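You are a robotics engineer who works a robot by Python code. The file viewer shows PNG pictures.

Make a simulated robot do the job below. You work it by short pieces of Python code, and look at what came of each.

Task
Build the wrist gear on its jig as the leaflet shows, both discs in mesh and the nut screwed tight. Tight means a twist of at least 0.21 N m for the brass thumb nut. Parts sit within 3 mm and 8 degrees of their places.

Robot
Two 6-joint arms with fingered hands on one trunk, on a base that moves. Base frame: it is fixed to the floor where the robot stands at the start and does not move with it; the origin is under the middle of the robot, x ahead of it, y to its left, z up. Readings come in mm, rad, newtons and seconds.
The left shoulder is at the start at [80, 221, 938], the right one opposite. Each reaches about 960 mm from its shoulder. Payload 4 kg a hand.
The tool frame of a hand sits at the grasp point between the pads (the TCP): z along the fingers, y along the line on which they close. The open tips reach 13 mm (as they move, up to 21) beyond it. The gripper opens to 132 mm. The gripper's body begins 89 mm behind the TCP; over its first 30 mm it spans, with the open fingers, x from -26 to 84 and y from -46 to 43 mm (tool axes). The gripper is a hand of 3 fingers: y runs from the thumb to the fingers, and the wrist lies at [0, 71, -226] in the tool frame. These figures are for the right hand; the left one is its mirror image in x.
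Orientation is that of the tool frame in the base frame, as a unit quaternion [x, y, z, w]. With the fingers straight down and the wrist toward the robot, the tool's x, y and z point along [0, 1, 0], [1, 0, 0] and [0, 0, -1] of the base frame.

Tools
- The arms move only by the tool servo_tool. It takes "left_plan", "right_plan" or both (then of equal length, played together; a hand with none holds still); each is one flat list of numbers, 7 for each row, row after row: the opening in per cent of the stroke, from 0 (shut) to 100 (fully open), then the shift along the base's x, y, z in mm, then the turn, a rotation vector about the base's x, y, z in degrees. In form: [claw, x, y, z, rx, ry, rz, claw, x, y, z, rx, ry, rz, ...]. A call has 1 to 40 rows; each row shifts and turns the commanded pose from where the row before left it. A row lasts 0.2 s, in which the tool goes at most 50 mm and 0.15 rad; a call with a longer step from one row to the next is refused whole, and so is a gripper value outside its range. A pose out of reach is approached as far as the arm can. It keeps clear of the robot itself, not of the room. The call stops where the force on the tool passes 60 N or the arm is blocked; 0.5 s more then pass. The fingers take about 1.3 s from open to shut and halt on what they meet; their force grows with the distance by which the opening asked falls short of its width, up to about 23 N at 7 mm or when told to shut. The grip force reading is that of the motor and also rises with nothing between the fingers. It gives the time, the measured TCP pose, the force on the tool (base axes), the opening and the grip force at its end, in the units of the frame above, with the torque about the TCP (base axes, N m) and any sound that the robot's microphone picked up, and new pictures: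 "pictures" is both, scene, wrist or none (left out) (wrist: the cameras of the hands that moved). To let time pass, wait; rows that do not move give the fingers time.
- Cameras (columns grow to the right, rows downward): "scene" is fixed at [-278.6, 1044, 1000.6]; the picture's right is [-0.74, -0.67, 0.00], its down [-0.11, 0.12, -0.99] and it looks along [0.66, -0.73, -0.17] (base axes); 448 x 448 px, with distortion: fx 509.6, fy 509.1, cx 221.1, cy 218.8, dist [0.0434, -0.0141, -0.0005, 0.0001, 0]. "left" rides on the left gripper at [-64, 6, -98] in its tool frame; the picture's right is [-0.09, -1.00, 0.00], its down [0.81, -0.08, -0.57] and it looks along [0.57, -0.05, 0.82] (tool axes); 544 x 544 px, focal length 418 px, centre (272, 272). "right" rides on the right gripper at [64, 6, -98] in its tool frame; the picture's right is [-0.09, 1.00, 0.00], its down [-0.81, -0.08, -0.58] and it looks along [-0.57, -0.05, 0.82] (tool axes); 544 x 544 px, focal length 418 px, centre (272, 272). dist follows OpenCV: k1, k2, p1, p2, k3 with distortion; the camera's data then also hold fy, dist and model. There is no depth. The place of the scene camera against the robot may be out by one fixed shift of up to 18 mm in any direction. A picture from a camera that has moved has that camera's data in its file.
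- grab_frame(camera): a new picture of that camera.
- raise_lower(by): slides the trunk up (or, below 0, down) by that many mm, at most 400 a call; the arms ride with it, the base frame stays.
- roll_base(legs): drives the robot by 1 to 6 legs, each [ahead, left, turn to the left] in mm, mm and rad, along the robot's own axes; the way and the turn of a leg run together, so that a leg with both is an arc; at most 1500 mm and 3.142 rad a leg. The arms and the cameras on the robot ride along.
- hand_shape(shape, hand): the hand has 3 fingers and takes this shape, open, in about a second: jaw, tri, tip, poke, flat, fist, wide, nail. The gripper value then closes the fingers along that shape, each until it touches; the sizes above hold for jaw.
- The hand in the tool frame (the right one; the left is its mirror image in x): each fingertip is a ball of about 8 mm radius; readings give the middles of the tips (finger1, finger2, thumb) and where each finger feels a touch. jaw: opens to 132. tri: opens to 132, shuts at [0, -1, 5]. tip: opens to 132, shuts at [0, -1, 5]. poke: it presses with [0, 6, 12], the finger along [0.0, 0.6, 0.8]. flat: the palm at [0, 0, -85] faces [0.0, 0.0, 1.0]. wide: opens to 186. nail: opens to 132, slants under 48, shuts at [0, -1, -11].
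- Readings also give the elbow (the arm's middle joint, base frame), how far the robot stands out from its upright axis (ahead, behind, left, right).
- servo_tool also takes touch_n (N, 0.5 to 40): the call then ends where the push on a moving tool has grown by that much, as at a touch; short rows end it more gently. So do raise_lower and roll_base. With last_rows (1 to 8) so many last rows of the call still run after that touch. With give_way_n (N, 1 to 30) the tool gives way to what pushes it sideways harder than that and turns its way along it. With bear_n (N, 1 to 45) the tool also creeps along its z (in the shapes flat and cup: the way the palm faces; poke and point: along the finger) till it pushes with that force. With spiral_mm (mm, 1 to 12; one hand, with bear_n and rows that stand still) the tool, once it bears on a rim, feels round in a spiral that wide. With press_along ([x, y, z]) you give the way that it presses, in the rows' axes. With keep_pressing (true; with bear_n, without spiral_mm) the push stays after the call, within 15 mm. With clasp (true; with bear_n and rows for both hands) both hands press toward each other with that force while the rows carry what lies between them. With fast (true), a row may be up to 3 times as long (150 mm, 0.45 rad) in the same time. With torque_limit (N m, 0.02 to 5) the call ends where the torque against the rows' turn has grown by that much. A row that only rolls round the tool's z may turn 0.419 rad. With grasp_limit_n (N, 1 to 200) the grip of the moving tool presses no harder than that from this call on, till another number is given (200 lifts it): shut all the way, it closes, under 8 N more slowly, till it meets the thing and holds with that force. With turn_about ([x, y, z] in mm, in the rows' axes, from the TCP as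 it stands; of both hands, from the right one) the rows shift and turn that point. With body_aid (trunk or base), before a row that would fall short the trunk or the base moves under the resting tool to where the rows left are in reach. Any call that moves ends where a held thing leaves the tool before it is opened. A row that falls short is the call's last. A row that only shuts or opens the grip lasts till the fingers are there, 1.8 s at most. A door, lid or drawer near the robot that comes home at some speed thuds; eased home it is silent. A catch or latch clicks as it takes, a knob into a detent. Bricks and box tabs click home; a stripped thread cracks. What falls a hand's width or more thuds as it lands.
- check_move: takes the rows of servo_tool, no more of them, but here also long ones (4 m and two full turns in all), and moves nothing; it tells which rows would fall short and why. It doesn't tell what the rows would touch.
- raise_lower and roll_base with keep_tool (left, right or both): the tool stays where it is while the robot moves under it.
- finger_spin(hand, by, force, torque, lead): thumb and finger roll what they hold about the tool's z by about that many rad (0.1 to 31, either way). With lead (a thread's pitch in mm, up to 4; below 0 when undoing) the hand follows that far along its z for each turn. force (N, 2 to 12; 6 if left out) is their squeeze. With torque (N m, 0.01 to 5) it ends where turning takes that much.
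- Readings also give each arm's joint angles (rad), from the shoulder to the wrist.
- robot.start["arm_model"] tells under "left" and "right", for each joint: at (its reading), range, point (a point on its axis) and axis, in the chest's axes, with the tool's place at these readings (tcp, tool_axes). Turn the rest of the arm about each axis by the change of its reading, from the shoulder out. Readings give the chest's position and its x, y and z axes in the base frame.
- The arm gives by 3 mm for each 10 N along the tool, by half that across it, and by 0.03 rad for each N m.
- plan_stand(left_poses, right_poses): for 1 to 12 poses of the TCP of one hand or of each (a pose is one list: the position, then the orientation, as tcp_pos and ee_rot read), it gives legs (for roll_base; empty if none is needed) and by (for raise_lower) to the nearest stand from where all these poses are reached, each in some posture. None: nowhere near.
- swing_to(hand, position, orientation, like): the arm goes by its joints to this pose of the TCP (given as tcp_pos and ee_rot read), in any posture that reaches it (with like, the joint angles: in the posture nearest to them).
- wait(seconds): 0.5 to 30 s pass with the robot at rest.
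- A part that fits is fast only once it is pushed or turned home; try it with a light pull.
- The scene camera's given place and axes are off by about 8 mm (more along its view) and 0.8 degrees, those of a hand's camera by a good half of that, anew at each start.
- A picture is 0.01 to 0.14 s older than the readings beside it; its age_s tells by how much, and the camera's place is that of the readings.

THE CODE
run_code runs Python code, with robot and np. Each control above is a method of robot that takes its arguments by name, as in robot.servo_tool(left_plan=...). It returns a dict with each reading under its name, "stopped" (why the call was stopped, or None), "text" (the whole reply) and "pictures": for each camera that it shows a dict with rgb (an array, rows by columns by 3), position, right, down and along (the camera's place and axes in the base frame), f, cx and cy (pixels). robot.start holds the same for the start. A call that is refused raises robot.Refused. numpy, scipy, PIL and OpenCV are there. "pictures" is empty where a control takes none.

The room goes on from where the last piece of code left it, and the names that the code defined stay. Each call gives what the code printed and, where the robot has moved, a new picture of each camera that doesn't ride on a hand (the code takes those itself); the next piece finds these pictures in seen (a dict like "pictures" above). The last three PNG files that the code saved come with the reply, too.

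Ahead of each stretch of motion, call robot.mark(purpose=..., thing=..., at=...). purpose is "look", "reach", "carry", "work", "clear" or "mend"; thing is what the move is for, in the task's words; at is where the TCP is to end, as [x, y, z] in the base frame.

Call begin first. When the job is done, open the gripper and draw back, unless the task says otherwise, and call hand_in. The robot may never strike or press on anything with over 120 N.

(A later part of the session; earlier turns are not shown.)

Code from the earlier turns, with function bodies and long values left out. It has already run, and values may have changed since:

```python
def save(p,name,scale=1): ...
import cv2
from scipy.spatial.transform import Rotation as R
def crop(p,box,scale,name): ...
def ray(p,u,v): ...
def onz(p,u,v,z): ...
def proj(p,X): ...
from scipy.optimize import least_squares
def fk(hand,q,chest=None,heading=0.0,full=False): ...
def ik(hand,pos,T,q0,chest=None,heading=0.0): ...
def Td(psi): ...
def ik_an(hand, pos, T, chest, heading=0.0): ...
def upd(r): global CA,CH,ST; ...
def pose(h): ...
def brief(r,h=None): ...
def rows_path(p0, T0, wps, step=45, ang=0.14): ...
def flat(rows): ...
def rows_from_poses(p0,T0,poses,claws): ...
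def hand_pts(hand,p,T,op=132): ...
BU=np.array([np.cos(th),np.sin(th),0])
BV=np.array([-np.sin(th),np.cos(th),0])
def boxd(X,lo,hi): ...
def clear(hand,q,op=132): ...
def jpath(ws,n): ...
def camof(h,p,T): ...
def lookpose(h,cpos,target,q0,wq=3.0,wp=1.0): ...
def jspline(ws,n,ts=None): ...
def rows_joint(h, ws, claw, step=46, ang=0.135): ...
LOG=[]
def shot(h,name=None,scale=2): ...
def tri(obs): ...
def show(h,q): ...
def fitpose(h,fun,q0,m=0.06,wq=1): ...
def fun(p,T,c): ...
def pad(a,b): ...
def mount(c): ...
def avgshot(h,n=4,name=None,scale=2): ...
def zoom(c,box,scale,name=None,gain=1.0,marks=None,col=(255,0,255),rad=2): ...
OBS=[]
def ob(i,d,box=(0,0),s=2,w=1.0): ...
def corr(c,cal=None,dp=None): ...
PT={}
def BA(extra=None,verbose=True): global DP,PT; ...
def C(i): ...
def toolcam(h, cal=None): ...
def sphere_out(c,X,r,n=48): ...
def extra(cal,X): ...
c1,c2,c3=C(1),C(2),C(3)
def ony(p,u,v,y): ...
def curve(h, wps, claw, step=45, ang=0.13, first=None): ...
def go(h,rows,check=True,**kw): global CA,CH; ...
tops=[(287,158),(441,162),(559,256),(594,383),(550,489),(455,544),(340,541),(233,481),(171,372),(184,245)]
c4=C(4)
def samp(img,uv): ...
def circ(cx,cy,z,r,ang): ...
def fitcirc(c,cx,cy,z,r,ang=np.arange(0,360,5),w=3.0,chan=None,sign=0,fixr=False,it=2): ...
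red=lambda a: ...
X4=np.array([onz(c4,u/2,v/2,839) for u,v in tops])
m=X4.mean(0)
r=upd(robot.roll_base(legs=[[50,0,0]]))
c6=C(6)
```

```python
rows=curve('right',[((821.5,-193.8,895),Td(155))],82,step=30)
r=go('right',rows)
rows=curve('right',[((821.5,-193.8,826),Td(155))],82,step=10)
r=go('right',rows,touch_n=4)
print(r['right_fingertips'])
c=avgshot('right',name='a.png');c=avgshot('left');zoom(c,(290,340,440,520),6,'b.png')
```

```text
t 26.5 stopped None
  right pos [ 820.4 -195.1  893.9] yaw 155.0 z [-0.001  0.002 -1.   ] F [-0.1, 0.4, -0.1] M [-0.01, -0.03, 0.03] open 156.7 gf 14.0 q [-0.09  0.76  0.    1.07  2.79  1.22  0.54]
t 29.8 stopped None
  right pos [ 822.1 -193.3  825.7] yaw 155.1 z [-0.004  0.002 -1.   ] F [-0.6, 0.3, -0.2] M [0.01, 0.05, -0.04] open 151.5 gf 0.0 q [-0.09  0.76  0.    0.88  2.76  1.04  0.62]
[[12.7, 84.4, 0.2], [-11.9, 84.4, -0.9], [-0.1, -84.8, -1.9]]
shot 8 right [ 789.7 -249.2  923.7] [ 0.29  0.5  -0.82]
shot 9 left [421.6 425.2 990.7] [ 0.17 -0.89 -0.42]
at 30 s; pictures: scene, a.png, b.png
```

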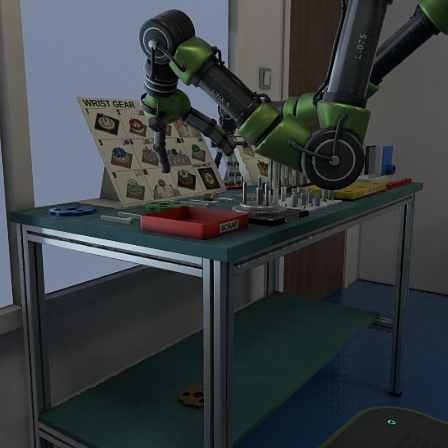

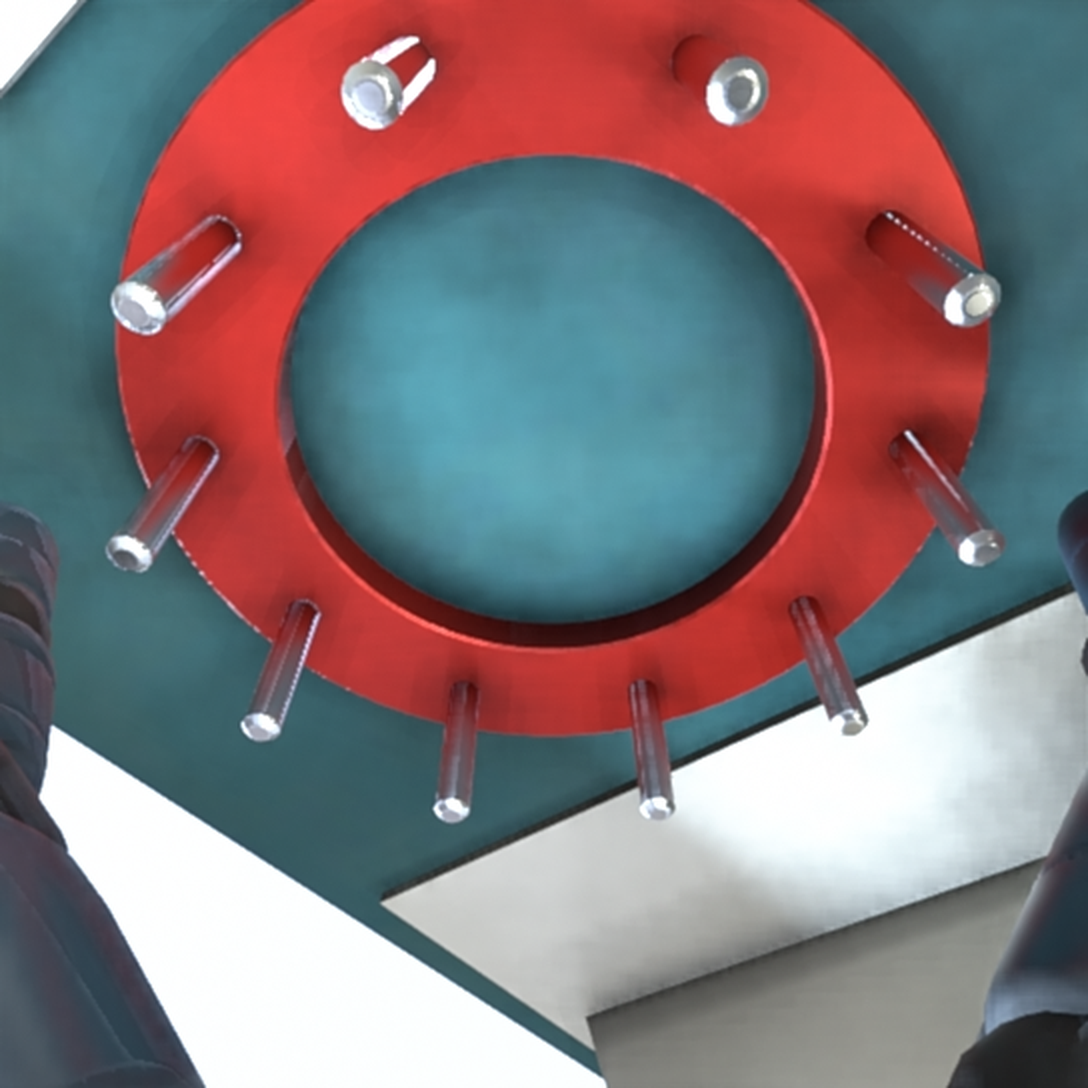

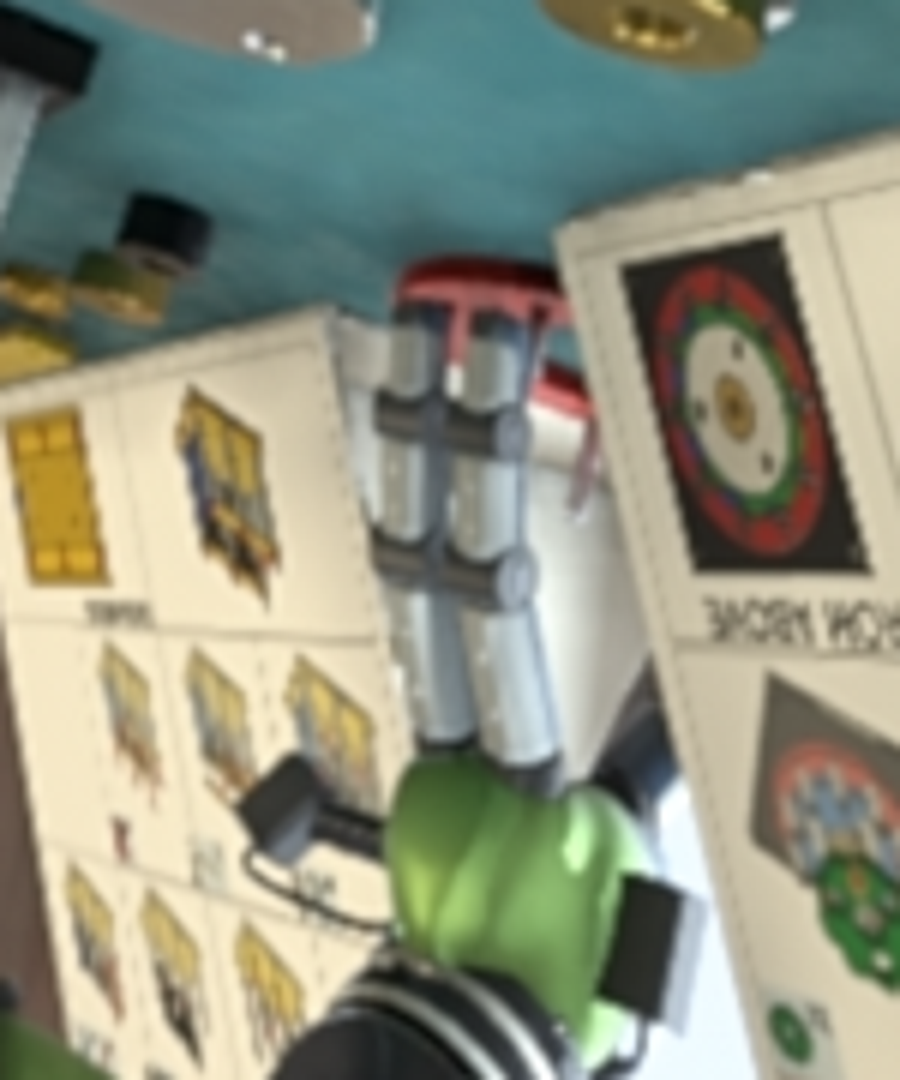

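```python
ob(8,{'r%d'%k:uv for k,uv in enumerate([(370,95),(739,92),(977,301),(984,549),(850,724),(657,810),(451,811),(259,728),(127,552),(134,309)])},w=0.6)
ob(8,dict(st=(380,903)),w=0.6)
BA(extra,False);print(np.mean([PT['r%d'%k] for k in range(10)],0),PT['st'])
c8=C(8)
for z in (808,810):
    print(z,'outer',fitcirc(c8,822,-193,z,68.7,ang=np.arange(-40,190,5),w=4,chan=red,it=3),'inner',fitcirc(c8,822,-193,z,44,ang=np.arange(200,300,5),w=4,chan=red,it=3))
print(np.array([PT['r%d'%k] for k in range(10)]).round(1))
```

```text
cal [ 3.81 -3.45  1.31 -0.33 -0.17  0.21] [-1.15  1.29 -5.16 -0.13 -0.02 -0.17] 
sd [0.58 0.5  0.51 0.09 0.11 0.1  0.63 0.56 0.64 0.14 0.14 0.1 ] cost 39.44439759164959
big [(1, 'nut10', array([-0.3, -1.1]))]
[ 821.82777178 -193.763339    837.29388174] [930.97037565 -94.56204398 801.5633234 ]
808 outer (array([ 821.92222029, -193.67861381,   68.29637839]), 0.16771756012504113) inner (array([ 821.592708  , -194.06559066,   43.65531709]), 0.08286955553094089)
810 outer (array([ 821.38776769, -194.62064224,   67.179073  ]), 0.15731406425317118) inner (array([ 821.14745588, -194.85279652,   43.08752999]), 0.07563213887972609)
[[ 809.8 -250.2  838.9]
 [ 779.1 -232.5  836.7]
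 [ 764.4 -200.3  837.6]
 [ 771.7 -165.4  837.2]
 [ 798.2 -141.   836.9]
 [ 833.5 -137.3  837.2]
 [ 864.4 -155.   837.3]
 [ 879.4 -187.4  837.1]
 [ 872.4 -222.2  836.4]
 [ 845.5 -246.3  837.6]]
at 30 s; pictures: none, as the robot has not moved
```

```python
rows=[[78,-0.2,-0.4,-6,0,0,0],[78,0,0,-4,0,0,0]]+[[78,0,0,-1.5,0,0,0]]*8
r=go('right',rows,touch_n=2.5)
print(r['right_fingertips']);print(r['text'])
```

```text
t 31.2 stopped stopped in row 4 (right hand): the force on the tool changed by as much as was asked; the commanded pose now lies on the row's line, as far along as the tool got
  right pos [ 823.7 -193.9  818.7] yaw 155.1 z [-0.002  0.003 -1.   ] F [0.5, 0.1, 0.4] M [0.04, -0.02, 0.04] open 143.4 gf 0.1 q [-0.09  0.76  0.    0.85  2.76  1.02  0.63]
   ["stopped in row 4 (right hand): the force on the tool changed by as much as was asked; the commanded pose now lies on the row's line, as far along as the tool got"]
[[11.8, 81.0, 2.5], [-12.1, 80.7, 2.2], [0.0, -81.8, -0.1]]
time: 31.2
left_tcp_pos: [439.6, 320.4, 936.5]
left_ee_rot: [0.786, -0.544, 0.112, 0.27]
left_contact_force: [0.0, 0.1, -1.0]
left_ft_torque: [0.01, 0.03, -0.01]
left_opening: 131.6
left_grasp_force: 0.0
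left_shape: jaw
left_fingertips: [[-12.5, 73.7, 5.2], [11.8, 74.2, 5.7], [-0.7, -74.8, 3.6]]
left_joint angles: [0.653, 0.056, 0.0, 2.255, 0.576, -1.955, -2.941]
left_elbow: [176.7, 252.9, 944.3]
right_tcp_pos: [823.7, -193.9, 818.7]
right_ee_rot: [-0.538, 0.843, 0.002, 0.0]
right_contact_force: [0.5, 0.1, 0.4]
right_ft_torque: [0.04, -0.02, 0.04]
right_opening: 143.4
right_grasp_force: 0.1
right_shape: wide
right_fingertips: [[11.8, 81.0, 2.5], [-12.1, 80.7, 2.2], [0.0, -81.8, -0.1]]
right_joint angles: [-0.089, 0.759, 0.0, 0.852, 2.756, 1.018, 0.63]
right_elbow: [414.8, -195.9, 1068.8]
right joints allow a turn about the tool's z of: [0.698, 0.0]
trunk travel left (down, up): [-568.0, 272.0]
robot x, y, heading: [52.4, 2.4, 0.008]
stands out: [862.0, 290.0, 485.0, 298.0]
chest position: [53.9, 0.9, 1314.7]
chest axes: [[1.0, 0.0, -0.0028], [0.0, 1.0, -0.0006], [0.0028, 0.0006, 1.0]]
stopped in row 4 (right hand): the force on the tool changed by as much as was asked; the commanded pose now lies on the row's line, as far along as the tool got
at 31 s; pictures: scene
```

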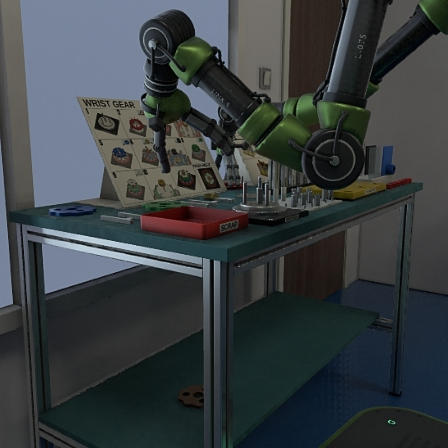

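```python
rows=[[78,-0.8,0,-2,0,0,0]]+[[78,0,0,-1.5,0,0,0]]*7
r=go('right',rows,touch_n=3.5)
print(r['right_fingertips']);c=avgshot('right',name='a.png')
```

```text
t 33.6 stopped stopped in row 8 (right hand): the force on the tool changed by as much as was asked; the commanded pose now lies on the row's line, as far along as the tool got
  right pos [ 822.3 -194.8  808.5] yaw 155.1 z [-0.002  0.003 -1.   ] F [-0.8, -0.5, 2.2] M [0.04, 0.01, 0.02] open 147.3 gf 0.1 q [-0.09  0.76  0.    0.82  2.75  0.99  0.64]
   ['right_touch: [-, [-11.8, 81.3, 9.0], [-0.1, -80.4, 8.5]]', "stopped in row 8 (right hand): the force on the tool changed by as much as was asked; the commanded pose now lies on the row's line, as far along as the tool got"]
[[12.2, 80.7, 1.1], [-12.1, 81.1, 1.5], [0.2, -81.5, -0.6]]
shot 10 right [ 788.9 -251.4  906.5] [ 0.29  0.5  -0.82]
at 34 s; pictures: scene, a.png
```

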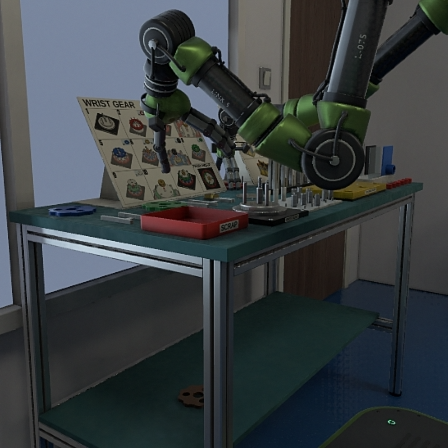

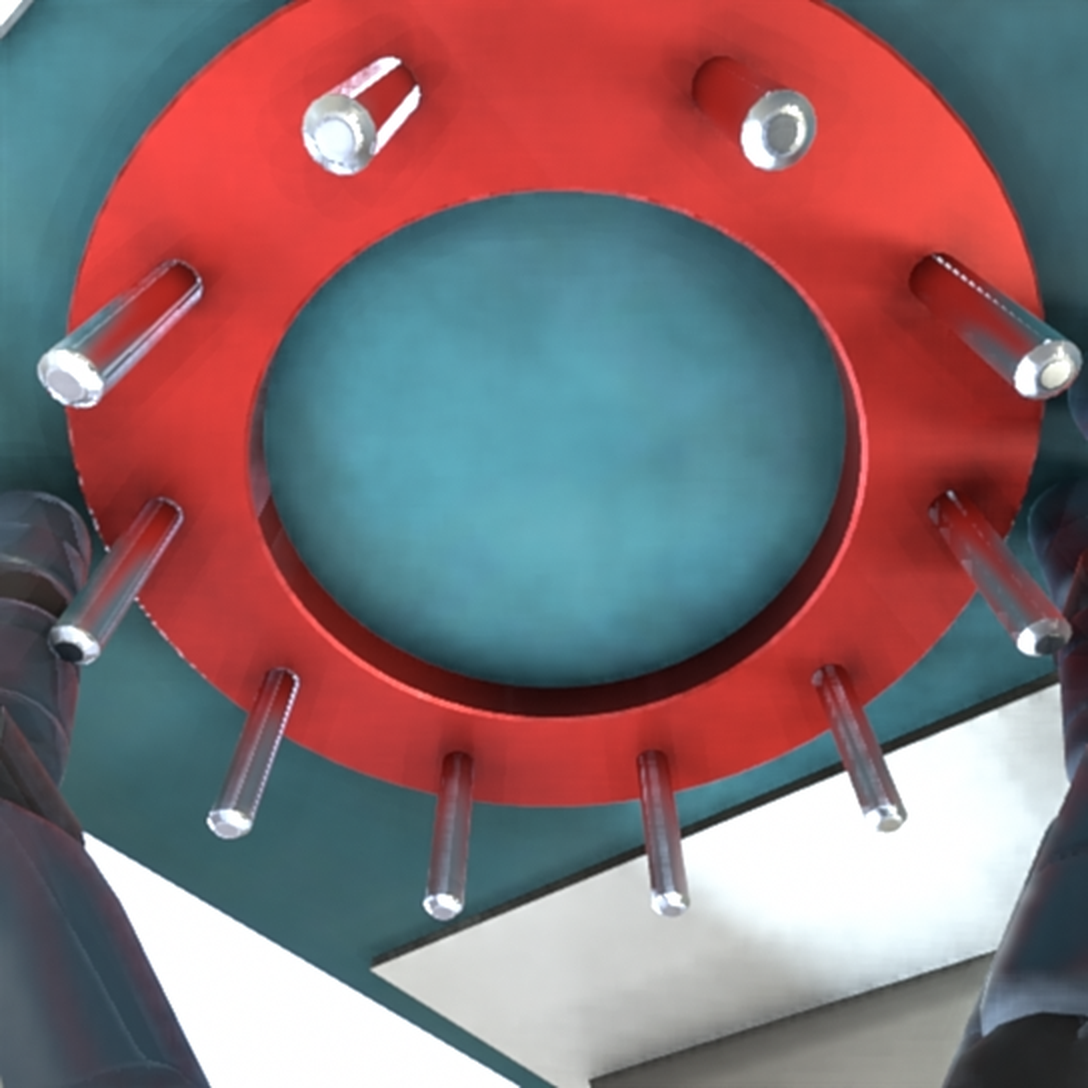

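```python
r=go('right',[[60,0,0,1.5,0,0,0],[60,0,0,0,0,0,0],[60,0,0,0,0,0,0],[60,0,0,0,0,0,0],[60,0,0,0,0,0,0]],check=False,grasp_limit_n=16)
print(r['right_fingertips'])
if 128<r['right_opening']<140:
    robot.mark(purpose='carry',thing='red ring',at=[406,160,830])
    r=go('right',[[60,0,0,4,0,0,0],[60,0,0,6,0,0,0],[60,0,0,8,0,0,0],[60,0,0,0,0,0,0],[60,0,0,0,0,0,0]],check=False)
    print(r['right_fingertips'])
c=avgshot('right',name='a.png')
```

```text
t 34.7 stopped None
  right pos [ 821.2 -194.1  811.7] yaw 155.1 z [ 0.001  0.003 -1.   ] F [0.5, 1.3, 3.4] M [-0.04, 0.1, -0.01] open 128.5 gf 16.3 q [-0.09  0.76  0.    0.84  2.75  1.    0.64]
   ['left_mean force: [0.03, 0.16, 0.02]', 'right_mean force: [0.38, 0.85, 2.89]', 'right_touch: [[11.4, 68.9, 3.4], [-10.6, 67.8, 3.8], [0.2, -69.1, 3.3]]']
[[12.2, 74.1, 5.4], [-11.5, 73.4, 4.0], [-0.2, -75.3, 3.3]]
t 36.3 stopped None
  right pos [ 821.9 -195.3  827.8] yaw 155.1 z [-0.002  0.003 -1.   ] F [0.6, -0.2, -2.7] M [-0.01, -0.03, 0.01] open 127.8 gf 15.7 q [-0.09  0.75  0.    0.9   2.76  1.05  0.61]
   ['left_mean force: [0.15, -0.05, -0.09]', 'right_mean force: [-0.24, -0.03, -2.82]', 'right_touch: [[10.5, 68.0, 4.3], [-10.1, 67.2, 3.6], [-0.3, -68.6, 4.0]]']
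[[12.2, 74.1, 5.4], [-11.5, 73.4, 4.0], [-0.2, -75.3, 3.3]]
shot 11 right [ 787.9 -251.3  925.1] [ 0.29  0.5  -0.82]
at 36 s; pictures: scene, a.png
```

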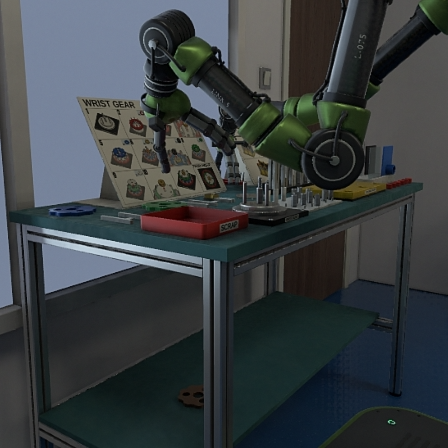

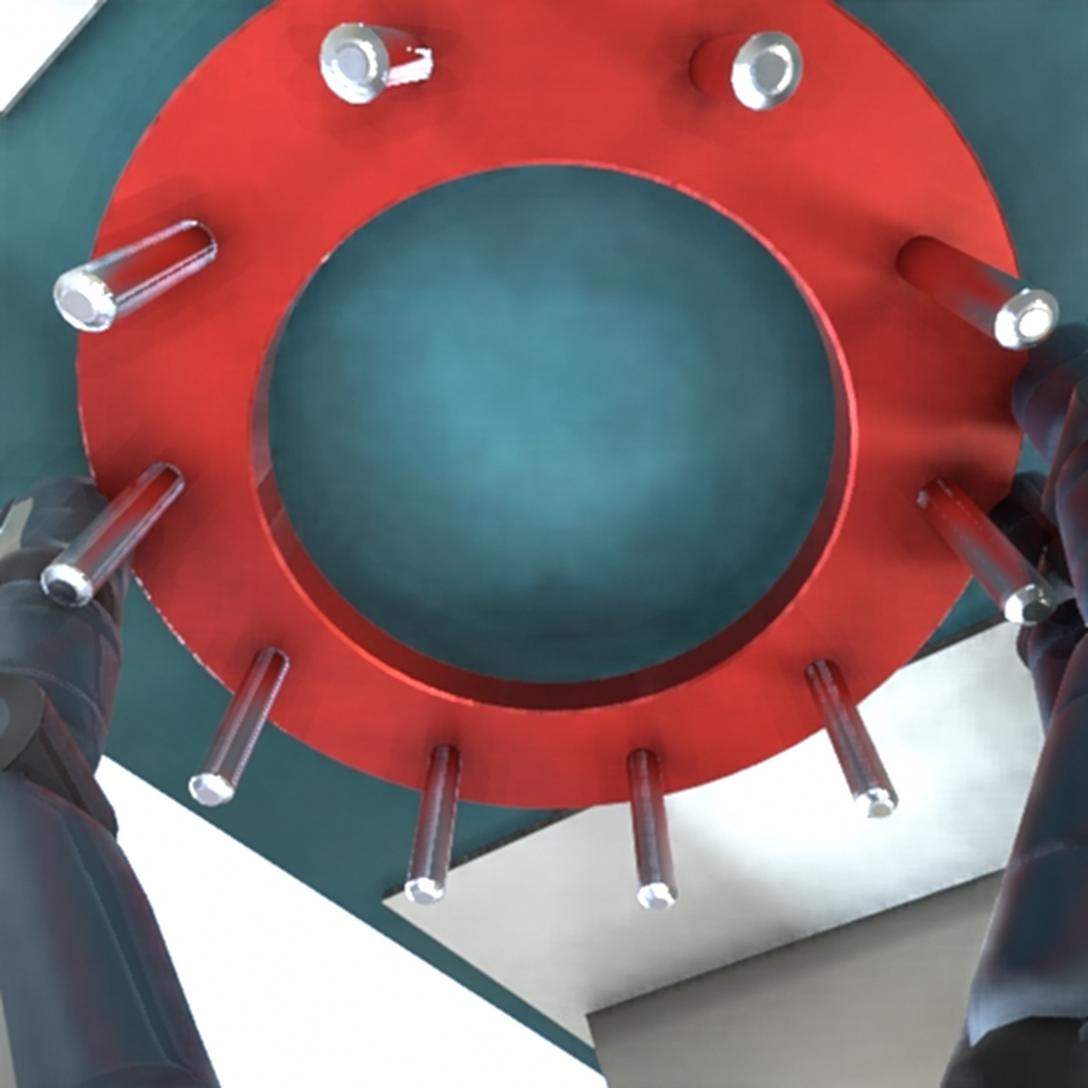

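```python
def pnp(c,Xo,uv,x0):
    f=lambda x:(proj(c,R.from_rotvec(x[3:]).apply(Xo)+x[:3])-uv).ravel()
    s=least_squares(f,x0);return s.x,np.abs(s.fun).max()
RP=circ(0,0,29.3,57.8,258.5-36*np.arange(10))   # pin tops in the ring's frame (origin: middle of the top face)
t10=np.array([(336,137),(781,130),(1054,373),(1047,638),(887,821),(671,905),(442,908),(228,825),(71,650),(64,383)])/2
t11=np.array([(350,62),(771,70),(1034,320),(1031,605),(876,803),(657,898),(425,891),(208,790),(64,588),(80,301)])/2
for i,t in [(10,t10),(11,t11)]:
    x,e=pnp(C(i),RP,t,[822,-194,815,0,0,0]);print(x[:3].round(2),np.degrees(x[3:]).round(2),e,LOG[i]['tcp'])
    tc=toolcam('right');xt,e=pnp(tc,RP,t,np.r_[0,0,0,R.from_matrix(LOG[i]['T'].T).as_rotvec()]);print('tool',xt[:3].round(2),R.from_rotvec(xt[3:]).as_matrix()[:,2].round(3))
```

```text
[ 821.12 -195.14  808.28] [-0.31 -0.1  -0.13] 0.9353061091794643 [ 822.3 -194.8  808.5]
tool [0.25 0.82 0.39] [-0.006  0.007 -1.   ]
[ 819.87 -197.01  823.12] [ 4.03 -1.66 -1.61] 1.5154412283782221 [ 821.9 -195.3  827.8]
tool [2.14 0.24 4.14] [ 0.074  0.    -0.997]
at 36 s; pictures: none, as the robot has not moved
```

```python
def rectd(X,o,a,b):
    la,lb=np.linalg.norm(a),np.linalg.norm(b);s=np.clip((X-o)@a/la**2,0,1);t=np.clip((X-o)@b/lb**2,0,1)
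    return np.linalg.norm(X-o-s[:,None]*a-t[:,None]*b,axis=1)
UP=np.array([145.,16.5,262])
def obst(X,r_):
    d={}
    d['leaf']=(rectd(X,np.array([740,-113,803.]),BV*420,UP)-r_).min()
    d['chip']=(rectd(X,np.array([762,-286,803.]),-BV*420,UP)-r_).min()
    B=np.stack([(X-[587,-152,0])@BU,(X-[587,-152,0])@BV,X[:,2]],1)
    d['rack']=(boxd(B,(0,-290,800),(44,0,962))-r_).min()
    return {k:round(v) for k,v in d.items()}
def pathcheck(h,rows,first=None,held=None,op=132):
    p,T=pose(h) if first is None else first
    for r_ in rows:
        p=p+r_[1:4];T=R.from_rotvec(np.radians(r_[4:])).as_matrix()@T
        X,rr=hand_pts(h,p,T,op)
        if held is not None: X=np.r_[X,p+held[0]@T.T];rr=np.r_[rr,held[1]]
        print(p.round(),obst(X,rr))
RH=(np.r_[circ(0,0,8,64,np.arange(0,360,15)),circ(0,0,-24,58,np.arange(0,360,15))],np.full(48,6.))
f0=(np.array([772,-197,880.]),Td(155))
rows=curve('right',[((748,-190,930),Td(156)),((700,-120,985),Td(160)),((560,20,975),Td(168)),((430,140,935),Td(173))],60,step=30,first=f0)
pathcheck('right',rows,f0,RH,137)
JC=np.mean([PT[k] for k in('sA','sB','sC','sD')],0);print(JC)
for i in (5,7):
    print(i,fitcirc(C(i),406,160,818,55,ang=np.arange(0,360,5),w=6,it=3))
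```

```text
[ 761. -195.  906.] {'leaf': 24, 'chip': 30, 'rack': 31}
[ 748. -190.  930.] {'leaf': 32, 'chip': 47, 'rack': 18}
[ 735. -176.  952.] {'leaf': 37, 'chip': 68, 'rack': 16}
[ 723. -157.  969.] {'leaf': 43, 'chip': 94, 'rack': 8}
[ 711. -135.  982.] {'leaf': 51, 'chip': 122, 'rack': 14}
[ 694. -112.  985.] {'leaf': 62, 'chip': 151, 'rack': 11}
[675. -91. 984.] {'leaf': 69, 'chip': 179, 'rack': 11}
[655. -70. 983.] {'leaf': 83, 'chip': 208, 'rack': 15}
[634. -50. 982.] {'leaf': 98, 'chip': 235, 'rack': 29}
[614. -31. 980.] {'leaf': 112, 'chip': 261, 'rack': 49}
[594. -12. 979.] {'leaf': 127, 'chip': 287, 'rack': 69}
[573.   8. 976.] {'leaf': 142, 'chip': 313, 'rack': 91}
[552.  27. 974.] {'leaf': 156, 'chip': 339, 'rack': 113}
[531.  47. 970.] {'leaf': 170, 'chip': 366, 'rack': 137}
[511.  66. 965.] {'leaf': 183, 'chip': 390, 'rack': 161}
[491.  85. 959.] {'leaf': 195, 'chip': 415, 'rack': 186}
[471. 103. 951.] {'leaf': 207, 'chip': 439, 'rack': 211}
[450. 122. 943.] {'leaf': 219, 'chip': 462, 'rack': 236}
[430. 140. 935.] {'leaf': 231, 'chip': 486, 'rack': 262}
[405.91488153 160.31650248 813.9911249 ]
5 (array([405.43984736, 157.54631416,  60.96303736]), 0.3211980337827569)
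7 (array([405.62470137, 156.33729222,  61.30143138]), 0.23027049568348446)
at 36 s; pictures: none, as the robot has not moved
```

```python
Rz=lambda a:R.from_euler('z',a,degrees=True).as_matrix()
Rrt=R.from_rotvec(xt[3:]).as_matrix();prt=xt[:3].copy()
Tj=Rz(18.1)@Rrt.T
r=go('right',[[60,0,0,12,0,0,0],[60,0,0,20,0,0,0],[60,0,0,20,0,0,0]],check=False)
r=upd(robot.roll_base(legs=[[-50,0,0]]));brief(r);print(r['robot x, y, heading'],r.get('right_touch'))
CH=np.array(r['chest position']); CA=np.array(r['chest axes']).T
pj=np.array([405.9,160.2,920])-Tj@prt
rows=curve('right',[((755,-193,935),Td(156)),((712,-125,1000),Td(158)),((560,20,985),Td(165)),(pj,Tj)],60,step=26)
pathcheck('right',rows[:9],None,RH,137);print(len(rows),robot.check_move(right_plan=flat(rows))['text'])
print('left clearance',np.linalg.norm(pose('left')[0]-pj))
```

```text
t 37.4 stopped None
  right pos [ 822.5 -194.5  878.4] yaw 155.1 z [-0.001  0.002 -1.   ] F [0.0, -0.9, -2.4] M [-0.03, 0.0, -0.02] open 127.8 gf 16.1 q [-0.09  0.76  0.    1.03  2.79  1.18  0.56]
   ['right_touch: [[11.4, 68.0, 3.8], [-10.5, 67.5, 2.5], [-0.1, -68.8, 4.4]]']
t 39.3 stopped None
  left pos [391.1 320.7 935.4] yaw 195.9 z [-0.118 -0.547 -0.829] F [-0.3, 0.0, -0.4] M [0.02, 0.01, 0.0] open 131.6 gf 0.1 q [ 0.65  0.06  0.    2.26  0.58 -1.96 -2.94]
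  right pos [ 773.6 -194.4  878.8] yaw 155.1 z [ 0.002  0.001 -1.   ] F [-0.7, 0.0, -2.6] M [0.04, 0.0, 0.02] open 127.8 gf 16.2 q [-0.09  0.75  0.    1.04  2.79  1.18  0.56]
[0.6, 0.2, 0.001] [[10.9, 68.0, 4.4], [-10.5, 67.5, 2.5], [0.2, -69.5, 3.7]]
[ 767. -194.  903.] {'leaf': 20, 'chip': 28, 'rack': 37}
[ 758. -193.  928.] {'leaf': 28, 'chip': 38, 'rack': 28}
[ 748. -188.  951.] {'leaf': 36, 'chip': 51, 'rack': 25}
[ 739. -174.  971.] {'leaf': 40, 'chip': 71, 'rack': 22}
[ 730. -156.  987.] {'leaf': 45, 'chip': 95, 'rack': 22}
[ 718. -134.  998.] {'leaf': 52, 'chip': 121, 'rack': 31}
[ 703. -114. 1000.] {'leaf': 62, 'chip': 147, 'rack': 28}
[685. -94. 999.] {'leaf': 70, 'chip': 172, 'rack': 26}
[668. -77. 998.] {'leaf': 81, 'chip': 196, 'rack': 27}
23 every row is in reach
right fingertips at the last pose, as now bent (base frame): [[330.0, 158.0, 920.0], [334.0, 182.0, 919.0], [480.0, 156.0, 920.0]]
left clearance 159.23965326047366
at 39 s; pictures: scene
```

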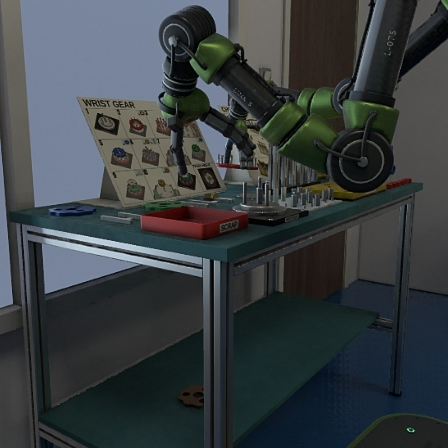

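```python
r=go('right',rows)
c=avgshot('right',name='a.png');c=avgshot('left',name='b.png')
```

```text
t 42.4 stopped stopped in row 14 (right hand): the held thing left the tool; the commanded pose is now the measured one
  right pos [604.6 -20.2 991.4] yaw 162.3 z [ 0.006 -0.001 -1.   ] F [0.2, 0.0, -0.3] M [0.04, 0.04, 0.04] open 113.6 gf 16.1 q [-0.45  0.55  0.    1.77  2.67  1.74  0.54]
   ['heard: thud', 'stopped in row 14 (right hand): the held thing left the tool; the commanded pose is now the measured one']
shot 12 right [ 579.1  -78.6 1089.8] [ 0.23  0.53 -0.82]
shot 13 left [371.9 423.9 991.2] [ 0.17 -0.89 -0.42]
at 42 s; pictures: scene, a.png, b.png
```

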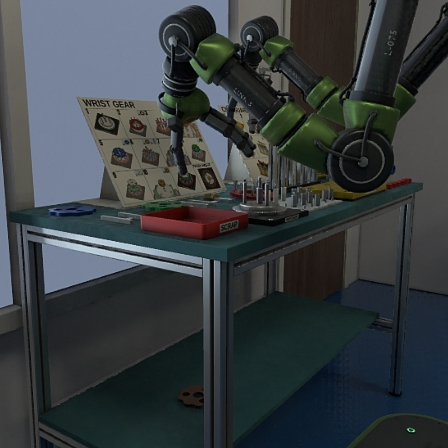

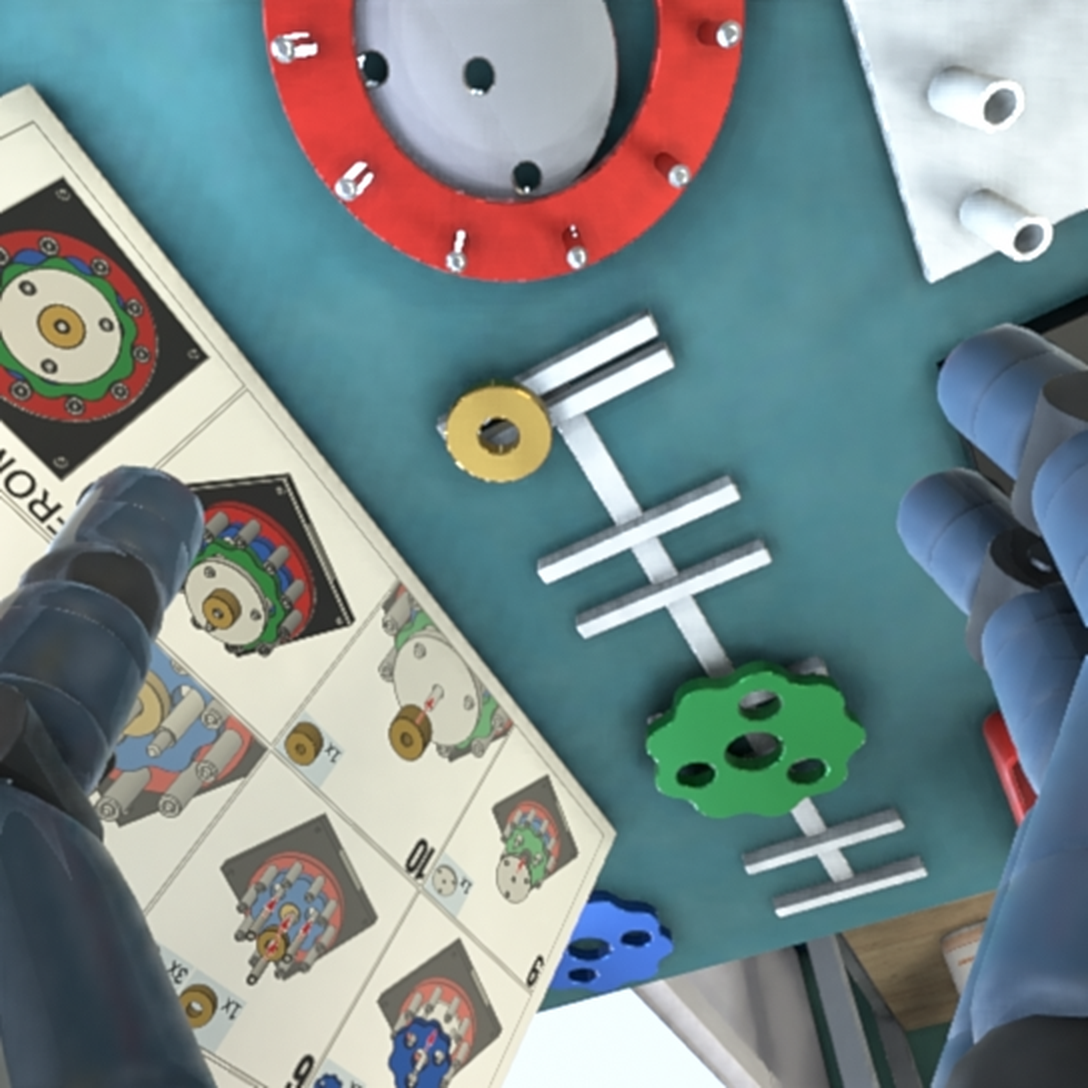

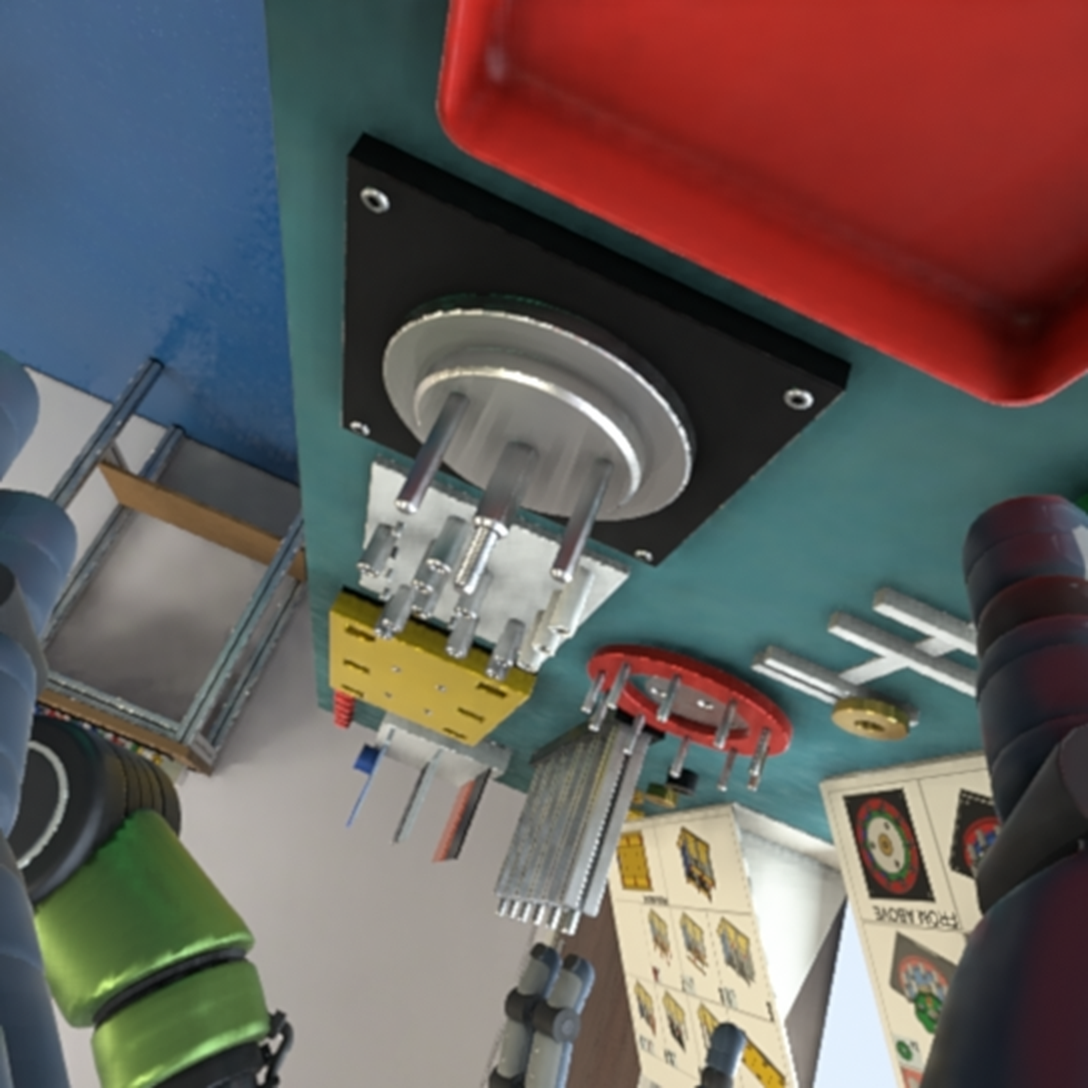

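```python
ob(12,dict(cov=(478,76),spc=(498,434),lfR=(30,87),lfL=(615,832),blue=(588,946),n10=(418,858),n9=(535,971),nut10=(407,738),nut11=(219,608),nut12=(62,326),slv1=(1029,238),grn=(753,749)))
ob(3,dict(grn=(640,868)))
for k in range(len(OBS)):
    if OBS[k][0]==12 and OBS[k][1]=='cov': OBS[k]=(12,'cov2')+OBS[k][2:]
BA(extra,False);print(PT['grn'],PT['cov'],onz(C(12),239,38,806))
c12=C(12)
t12=np.array([(729,35),(679,176),(576,257),(456,262),(347,189),(282,49)])/2
X=np.array([onz(c12,u,v,841) for u,v in t12]);print(X.round(1))
RP0=circ(0,0,29.3,57.8,180-36*np.arange(6))
x,e=pnp(c12,RP0,t12,[602,-66,812,0,0,0]);print(x[:3].round(1),np.degrees(x[3:]).round(2),e)
zoom(LOG[13],(280,310,410,410),9,'a.png',marks=proj(C(13),R.from_rotvec(x[3:]).apply(RP[:0].tolist()+circ(0,0,29.3,57.8,36*np.arange(10)).tolist())+x[:3]))
c10=C(10);top=onz(c10,280,358,808.3);o,d=ray(c10,280,344);s=np.linalg.norm(top[:2]-o[:2])/np.linalg.norm(d[:2]);print('ring bottom',o+s*d)
zoom(LOG[12],(120,0,390,150),4.5,'b.png')
```

```text
cal [ 3.9  -3.45  1.41 -0.31 -0.17  0.21] [-0.9   1.42 -5.48 -0.05 -0.1  -0.14] 
sd [0.57 0.49 0.5  0.09 0.11 0.1  0.6  0.54 0.61 0.12 0.13 0.1 ] cost 48.436083860527305
big [(3, 'nut10', array([-1.5,  1. ]))]
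[609.75553068 252.79996146 816.98065455] [609.97465999 -65.22215835 806.34661874] [610.77022515 -61.80822339 806.        ]
[[542.7 -47.4 841. ]
 [565.  -19.6 841. ]
 [600.3  -9.8 841. ]
 [634.1 -22.4 841. ]
 [653.8 -53.1 841. ]
 [651.7 -89.8 841. ]]
[598.2 -68.2 814.5] [  1.18  -3.81 -21.43] 0.5203306495262723
ring bottom [ 841.68069928 -156.8233915   801.39000192]
at 42 s; pictures: a.png, b.png
```

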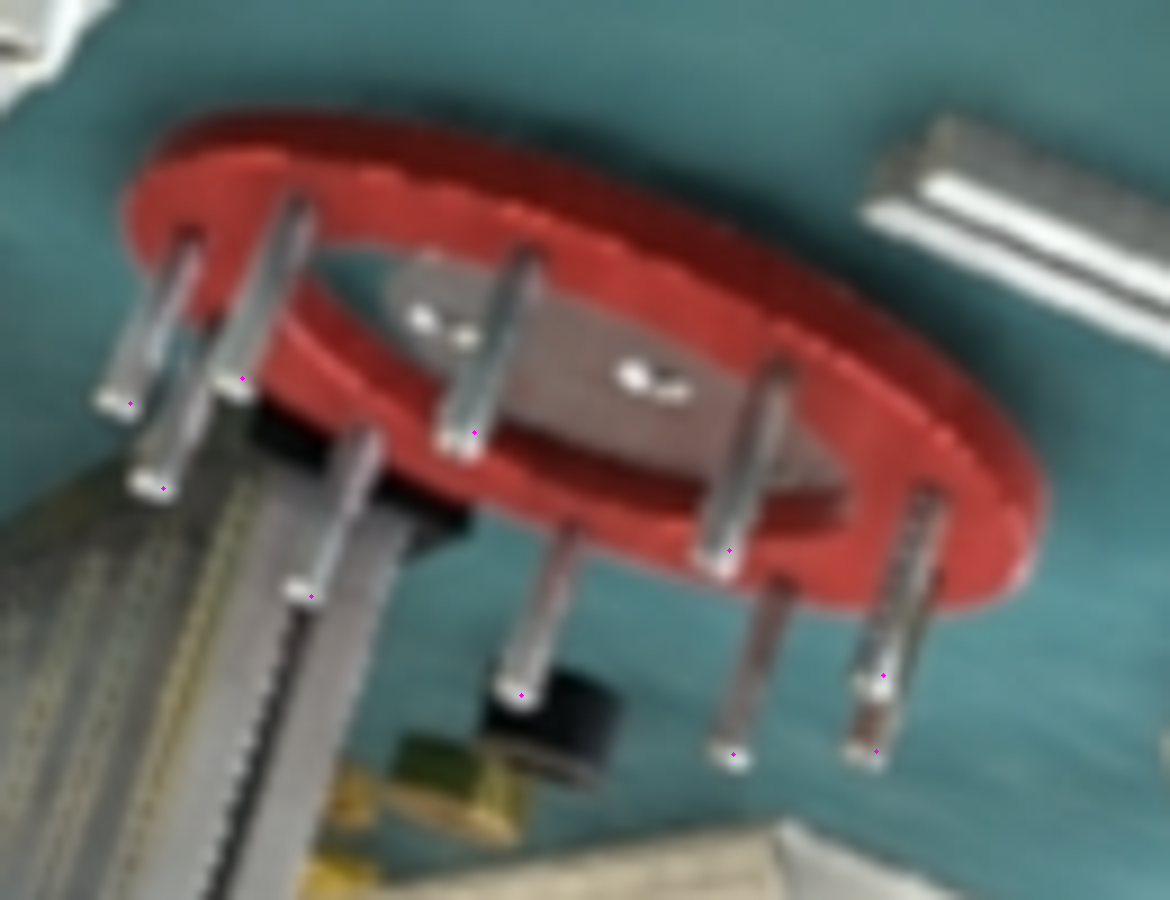

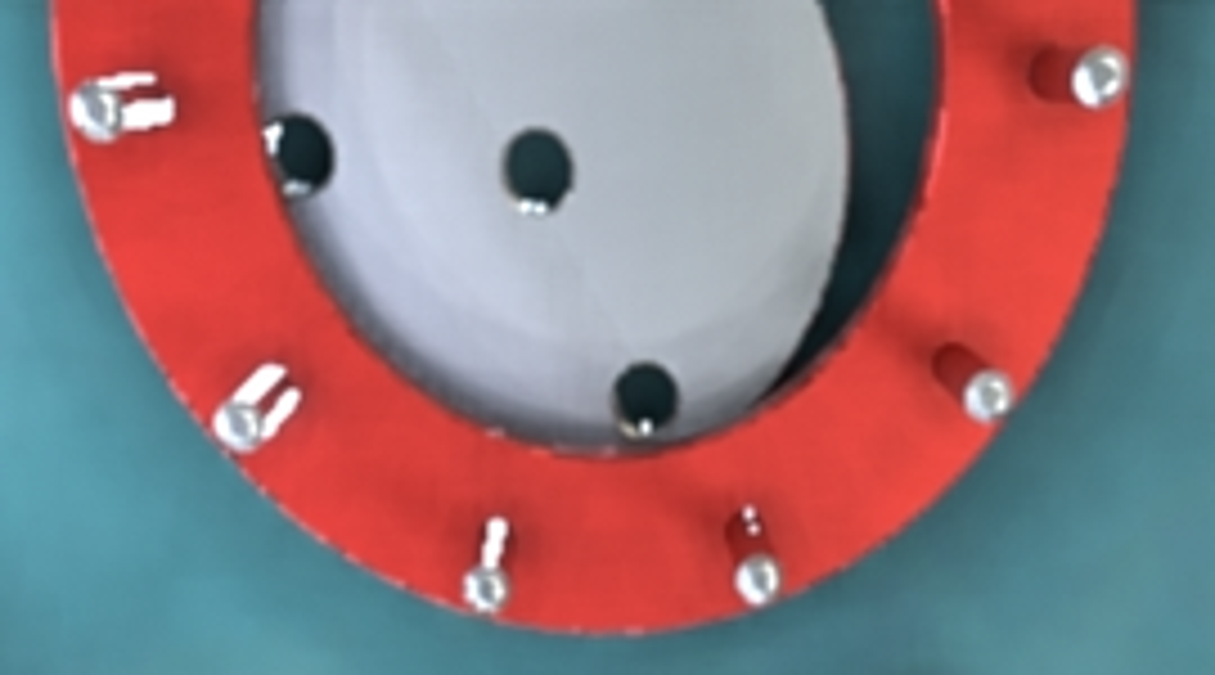

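```python
robot.mark(purpose='mend',thing='red ring, picked up again',at=[598,-68,810])
rows=curve('right',[((598,-62,915),Td(135)),((597,-67,850),Td(123))],80,step=30)
pathcheck('right',rows,None,None,150)
r=go('right',rows)
c=avgshot('right',name='a.png')
```

```text
[603. -33. 975.] {'leaf': 121, 'chip': 251, 'rack': 82}
[601. -46. 957.] {'leaf': 120, 'chip': 233, 'rack': 60}
[599. -57. 935.] {'leaf': 118, 'chip': 217, 'rack': 36}
[598. -63. 908.] {'leaf': 114, 'chip': 204, 'rack': 20}
[597. -66. 879.] {'leaf': 107, 'chip': 193, 'rack': 9}
[597. -67. 850.] {'leaf': 99, 'chip': 185, 'rack': 1}
t 44.3 stopped None
  right pos [596.4 -68.1 851.7] yaw 123.5 z [ 0.006 -0.005 -1.   ] F [0.2, -0.8, 0.3] M [-0.02, -0.01, 0.01] open 149.6 gf 0.1 q [-0.42  0.42  0.    1.53  2.44  1.75  1.2 ]
shot 14 right [541.1 -99.3 951.1] [ 0.51  0.27 -0.82]
at 44 s; pictures: scene, a.png
```

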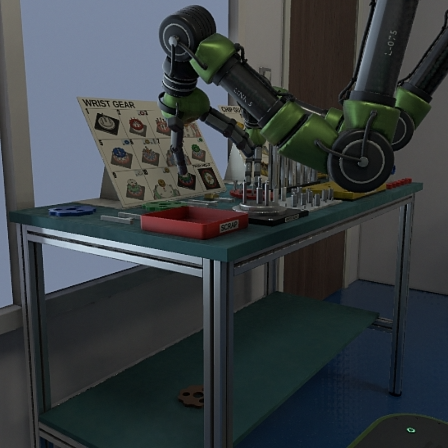

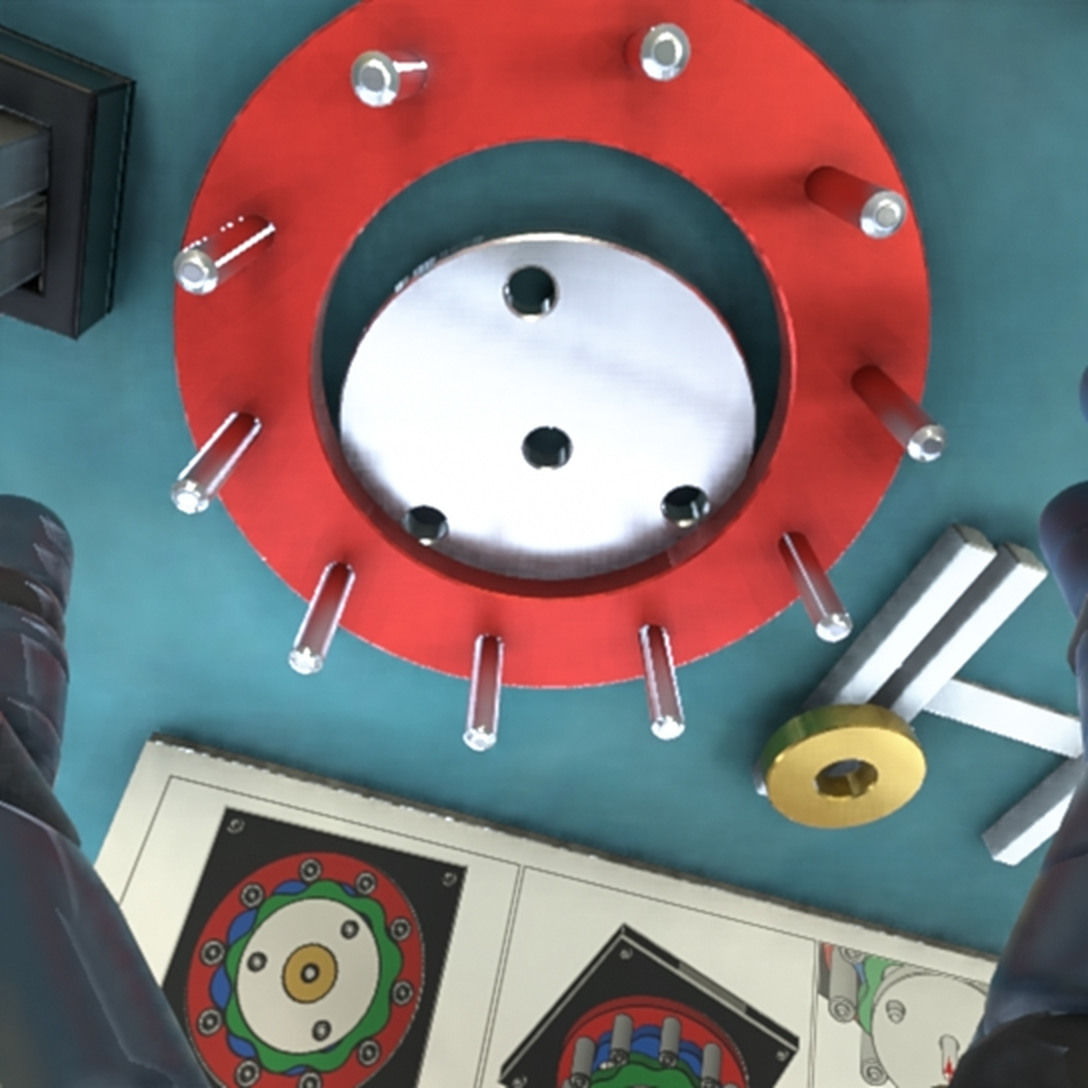

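```python
ob(14,dict(spc=(846,779),nut12=(310,973),lfR=(147,740),cov2=(547,446)))
t14=np.array([(927,443),(833,627),(667,728),(480,739),(305,660),(187,497),(194,271),(372,78),(665,51),(884,214)])/2
ob(14,{'q%d'%k:2*t14[k] for k in range(10)});ob(12,{'q%d'%k:2*t12[k+1] for k in range(5)});ob(12,{'q9':2*t12[0]})
BA(extra,False)
RQ=circ(0,0,29.3,57.8,-36*np.arange(10))
x,e=pnp(C(14),RQ,t14,[598,-68,813,0,0,2.14]);Rq=R.from_rotvec(x[3:]).as_matrix();print(x[:3].round(1),Rq[:,2].round(3),np.degrees(np.arctan2(Rq[1,0],Rq[0,0])),e)
n=Rq[:,2]
for az in (114,123,132,303):
    d=68.3*np.array([np.cos(np.radians(az)),np.sin(np.radians(az))]);print(az,'top z',round(x[2]-d@n[:2]/n[2],1))
print('rack corner',onz(C(14),38,169,812),onz(C(14),55,156,801.4),onz(C(14),67,40,801.4));print(PT['cov2'])
```

```text
cal [ 3.95 -3.4   1.52 -0.33 -0.21  0.21] [-0.76  1.19 -5.63 -0.04 -0.11 -0.16] 
sd [0.56 0.49 0.5  0.09 0.11 0.1  0.57 0.53 0.6  0.12 0.12 0.09] cost 57.666688667648096
big [(3, 'nut10', array([-1.5,  1. ]))]
[598.5 -68.4 813.5] [-0.072 -0.028  0.997] 122.74500712646527 0.6818165838272989
114 top z 813.2
123 top z 812.4
132 top z 811.6
303 top z 814.6
rack corner [ 628.76241082 -149.14756214  812.        ] [ 626.9823876  -148.01199749  801.4       ] [ 585.5127331  -152.67268904  801.4       ]
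[611.15639392 -62.2576357  804.49723736]
at 44 s; pictures: none, as the robot has not moved
```

```python
rows=curve('right',[((598.3,-68.3,818),Td(123))],78,step=14)
r=go('right',rows)
r=go('right',[[78,0,0,-1.5,0,0,0]]*8,touch_n=3.5)
r=go('right',[[55,0,0,1.0,0,0,0]]+[[55,0,0,0,0,0,0]]*4,check=False,grasp_limit_n=200)
print(r['right_fingertips'])
if 122<r['right_opening']<140:
    r=go('right',[[55,0,0,4,0,0,0],[55,0,0,6,0,0,0],[55,0,0,8,0,0,0],[55,0,0,0,0,0,0],[55,0,0,0,0,0,0]],check=False)
    print(r['right_fingertips'])
c=avgshot('right',name='a.png')
```

```text
t 45.4 stopped None
  right pos [599.7 -68.  818.9] yaw 122.9 z [-0.004  0.001 -1.   ] F [0.7, -0.2, -0.1] M [0.01, 0.01, -0.02] open 144.2 gf 0.0 q [-0.41  0.41  0.    1.44  2.45  1.69  1.27]
t 47.8 stopped stopped in row 8 (right hand): the force on the tool changed by as much as was asked; the commanded pose now lies on the row's line, as far along as the tool got
  right pos [600.1 -68.8 809.4] yaw 122.9 z [-0.004  0.001 -1.   ] F [0.6, -1.0, 1.4] M [0.0, -0.01, -0.01] open 143.2 gf 0.0 q [-0.41  0.41  0.    1.42  2.45  1.67  1.28]
   ['right_touch: [-, -, [2.3, -58.4, -35.6]]', "stopped in row 8 (right hand): the force on the tool changed by as much as was asked; the commanded pose now lies on the row's line, as far along as the tool got"]
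t 49.1 stopped None
  right pos [601.1 -68.9 811. ] yaw 123.0 z [-0.002  0.001 -1.   ] F [1.1, -0.2, 7.0] M [0.03, 0.06, 0.0] open 132.9 gf 22.7 q [-0.41  0.41  0.    1.42  2.45  1.67  1.28]
   ['left_mean force: [0.09, -0.13, -0.11]', 'right_mean force: [0.1, -0.39, 4.64]', 'right_touch: [[10.9, 70.2, 0.7], [-10.5, 69.4, -2.3], [0.2, -68.2, -2.8]]']
[[12.2, 75.5, 4.7], [-11.4, 76.3, 4.0], [-0.2, -74.4, 2.7]]
t 50.3 stopped None
  right pos [598.3 -68.3 827.4] yaw 122.9 z [-0.004  0.001 -1.   ] F [0.8, -0.2, -3.2] M [0.02, -0.02, 0.01] open 132.7 gf 23.1 q [-0.42  0.41  0.    1.46  2.45  1.7   1.25]
   ['left_mean force: [0.34, 0.11, -0.16]', 'right_mean force: [-0.41, -0.05, -2.47]', 'right_touch: [[10.8, 69.6, -0.4], [-9.8, 70.4, -1.4], [-0.1, -66.5, -4.0]]']
[[12.2, 75.5, 4.7], [-11.4, 76.3, 4.0], [-0.2, -74.4, 2.7]]
shot 15 right [542.8 -97.3 925.1] [ 0.51  0.27 -0.82]
at 50 s; pictures: scene, a.png
```

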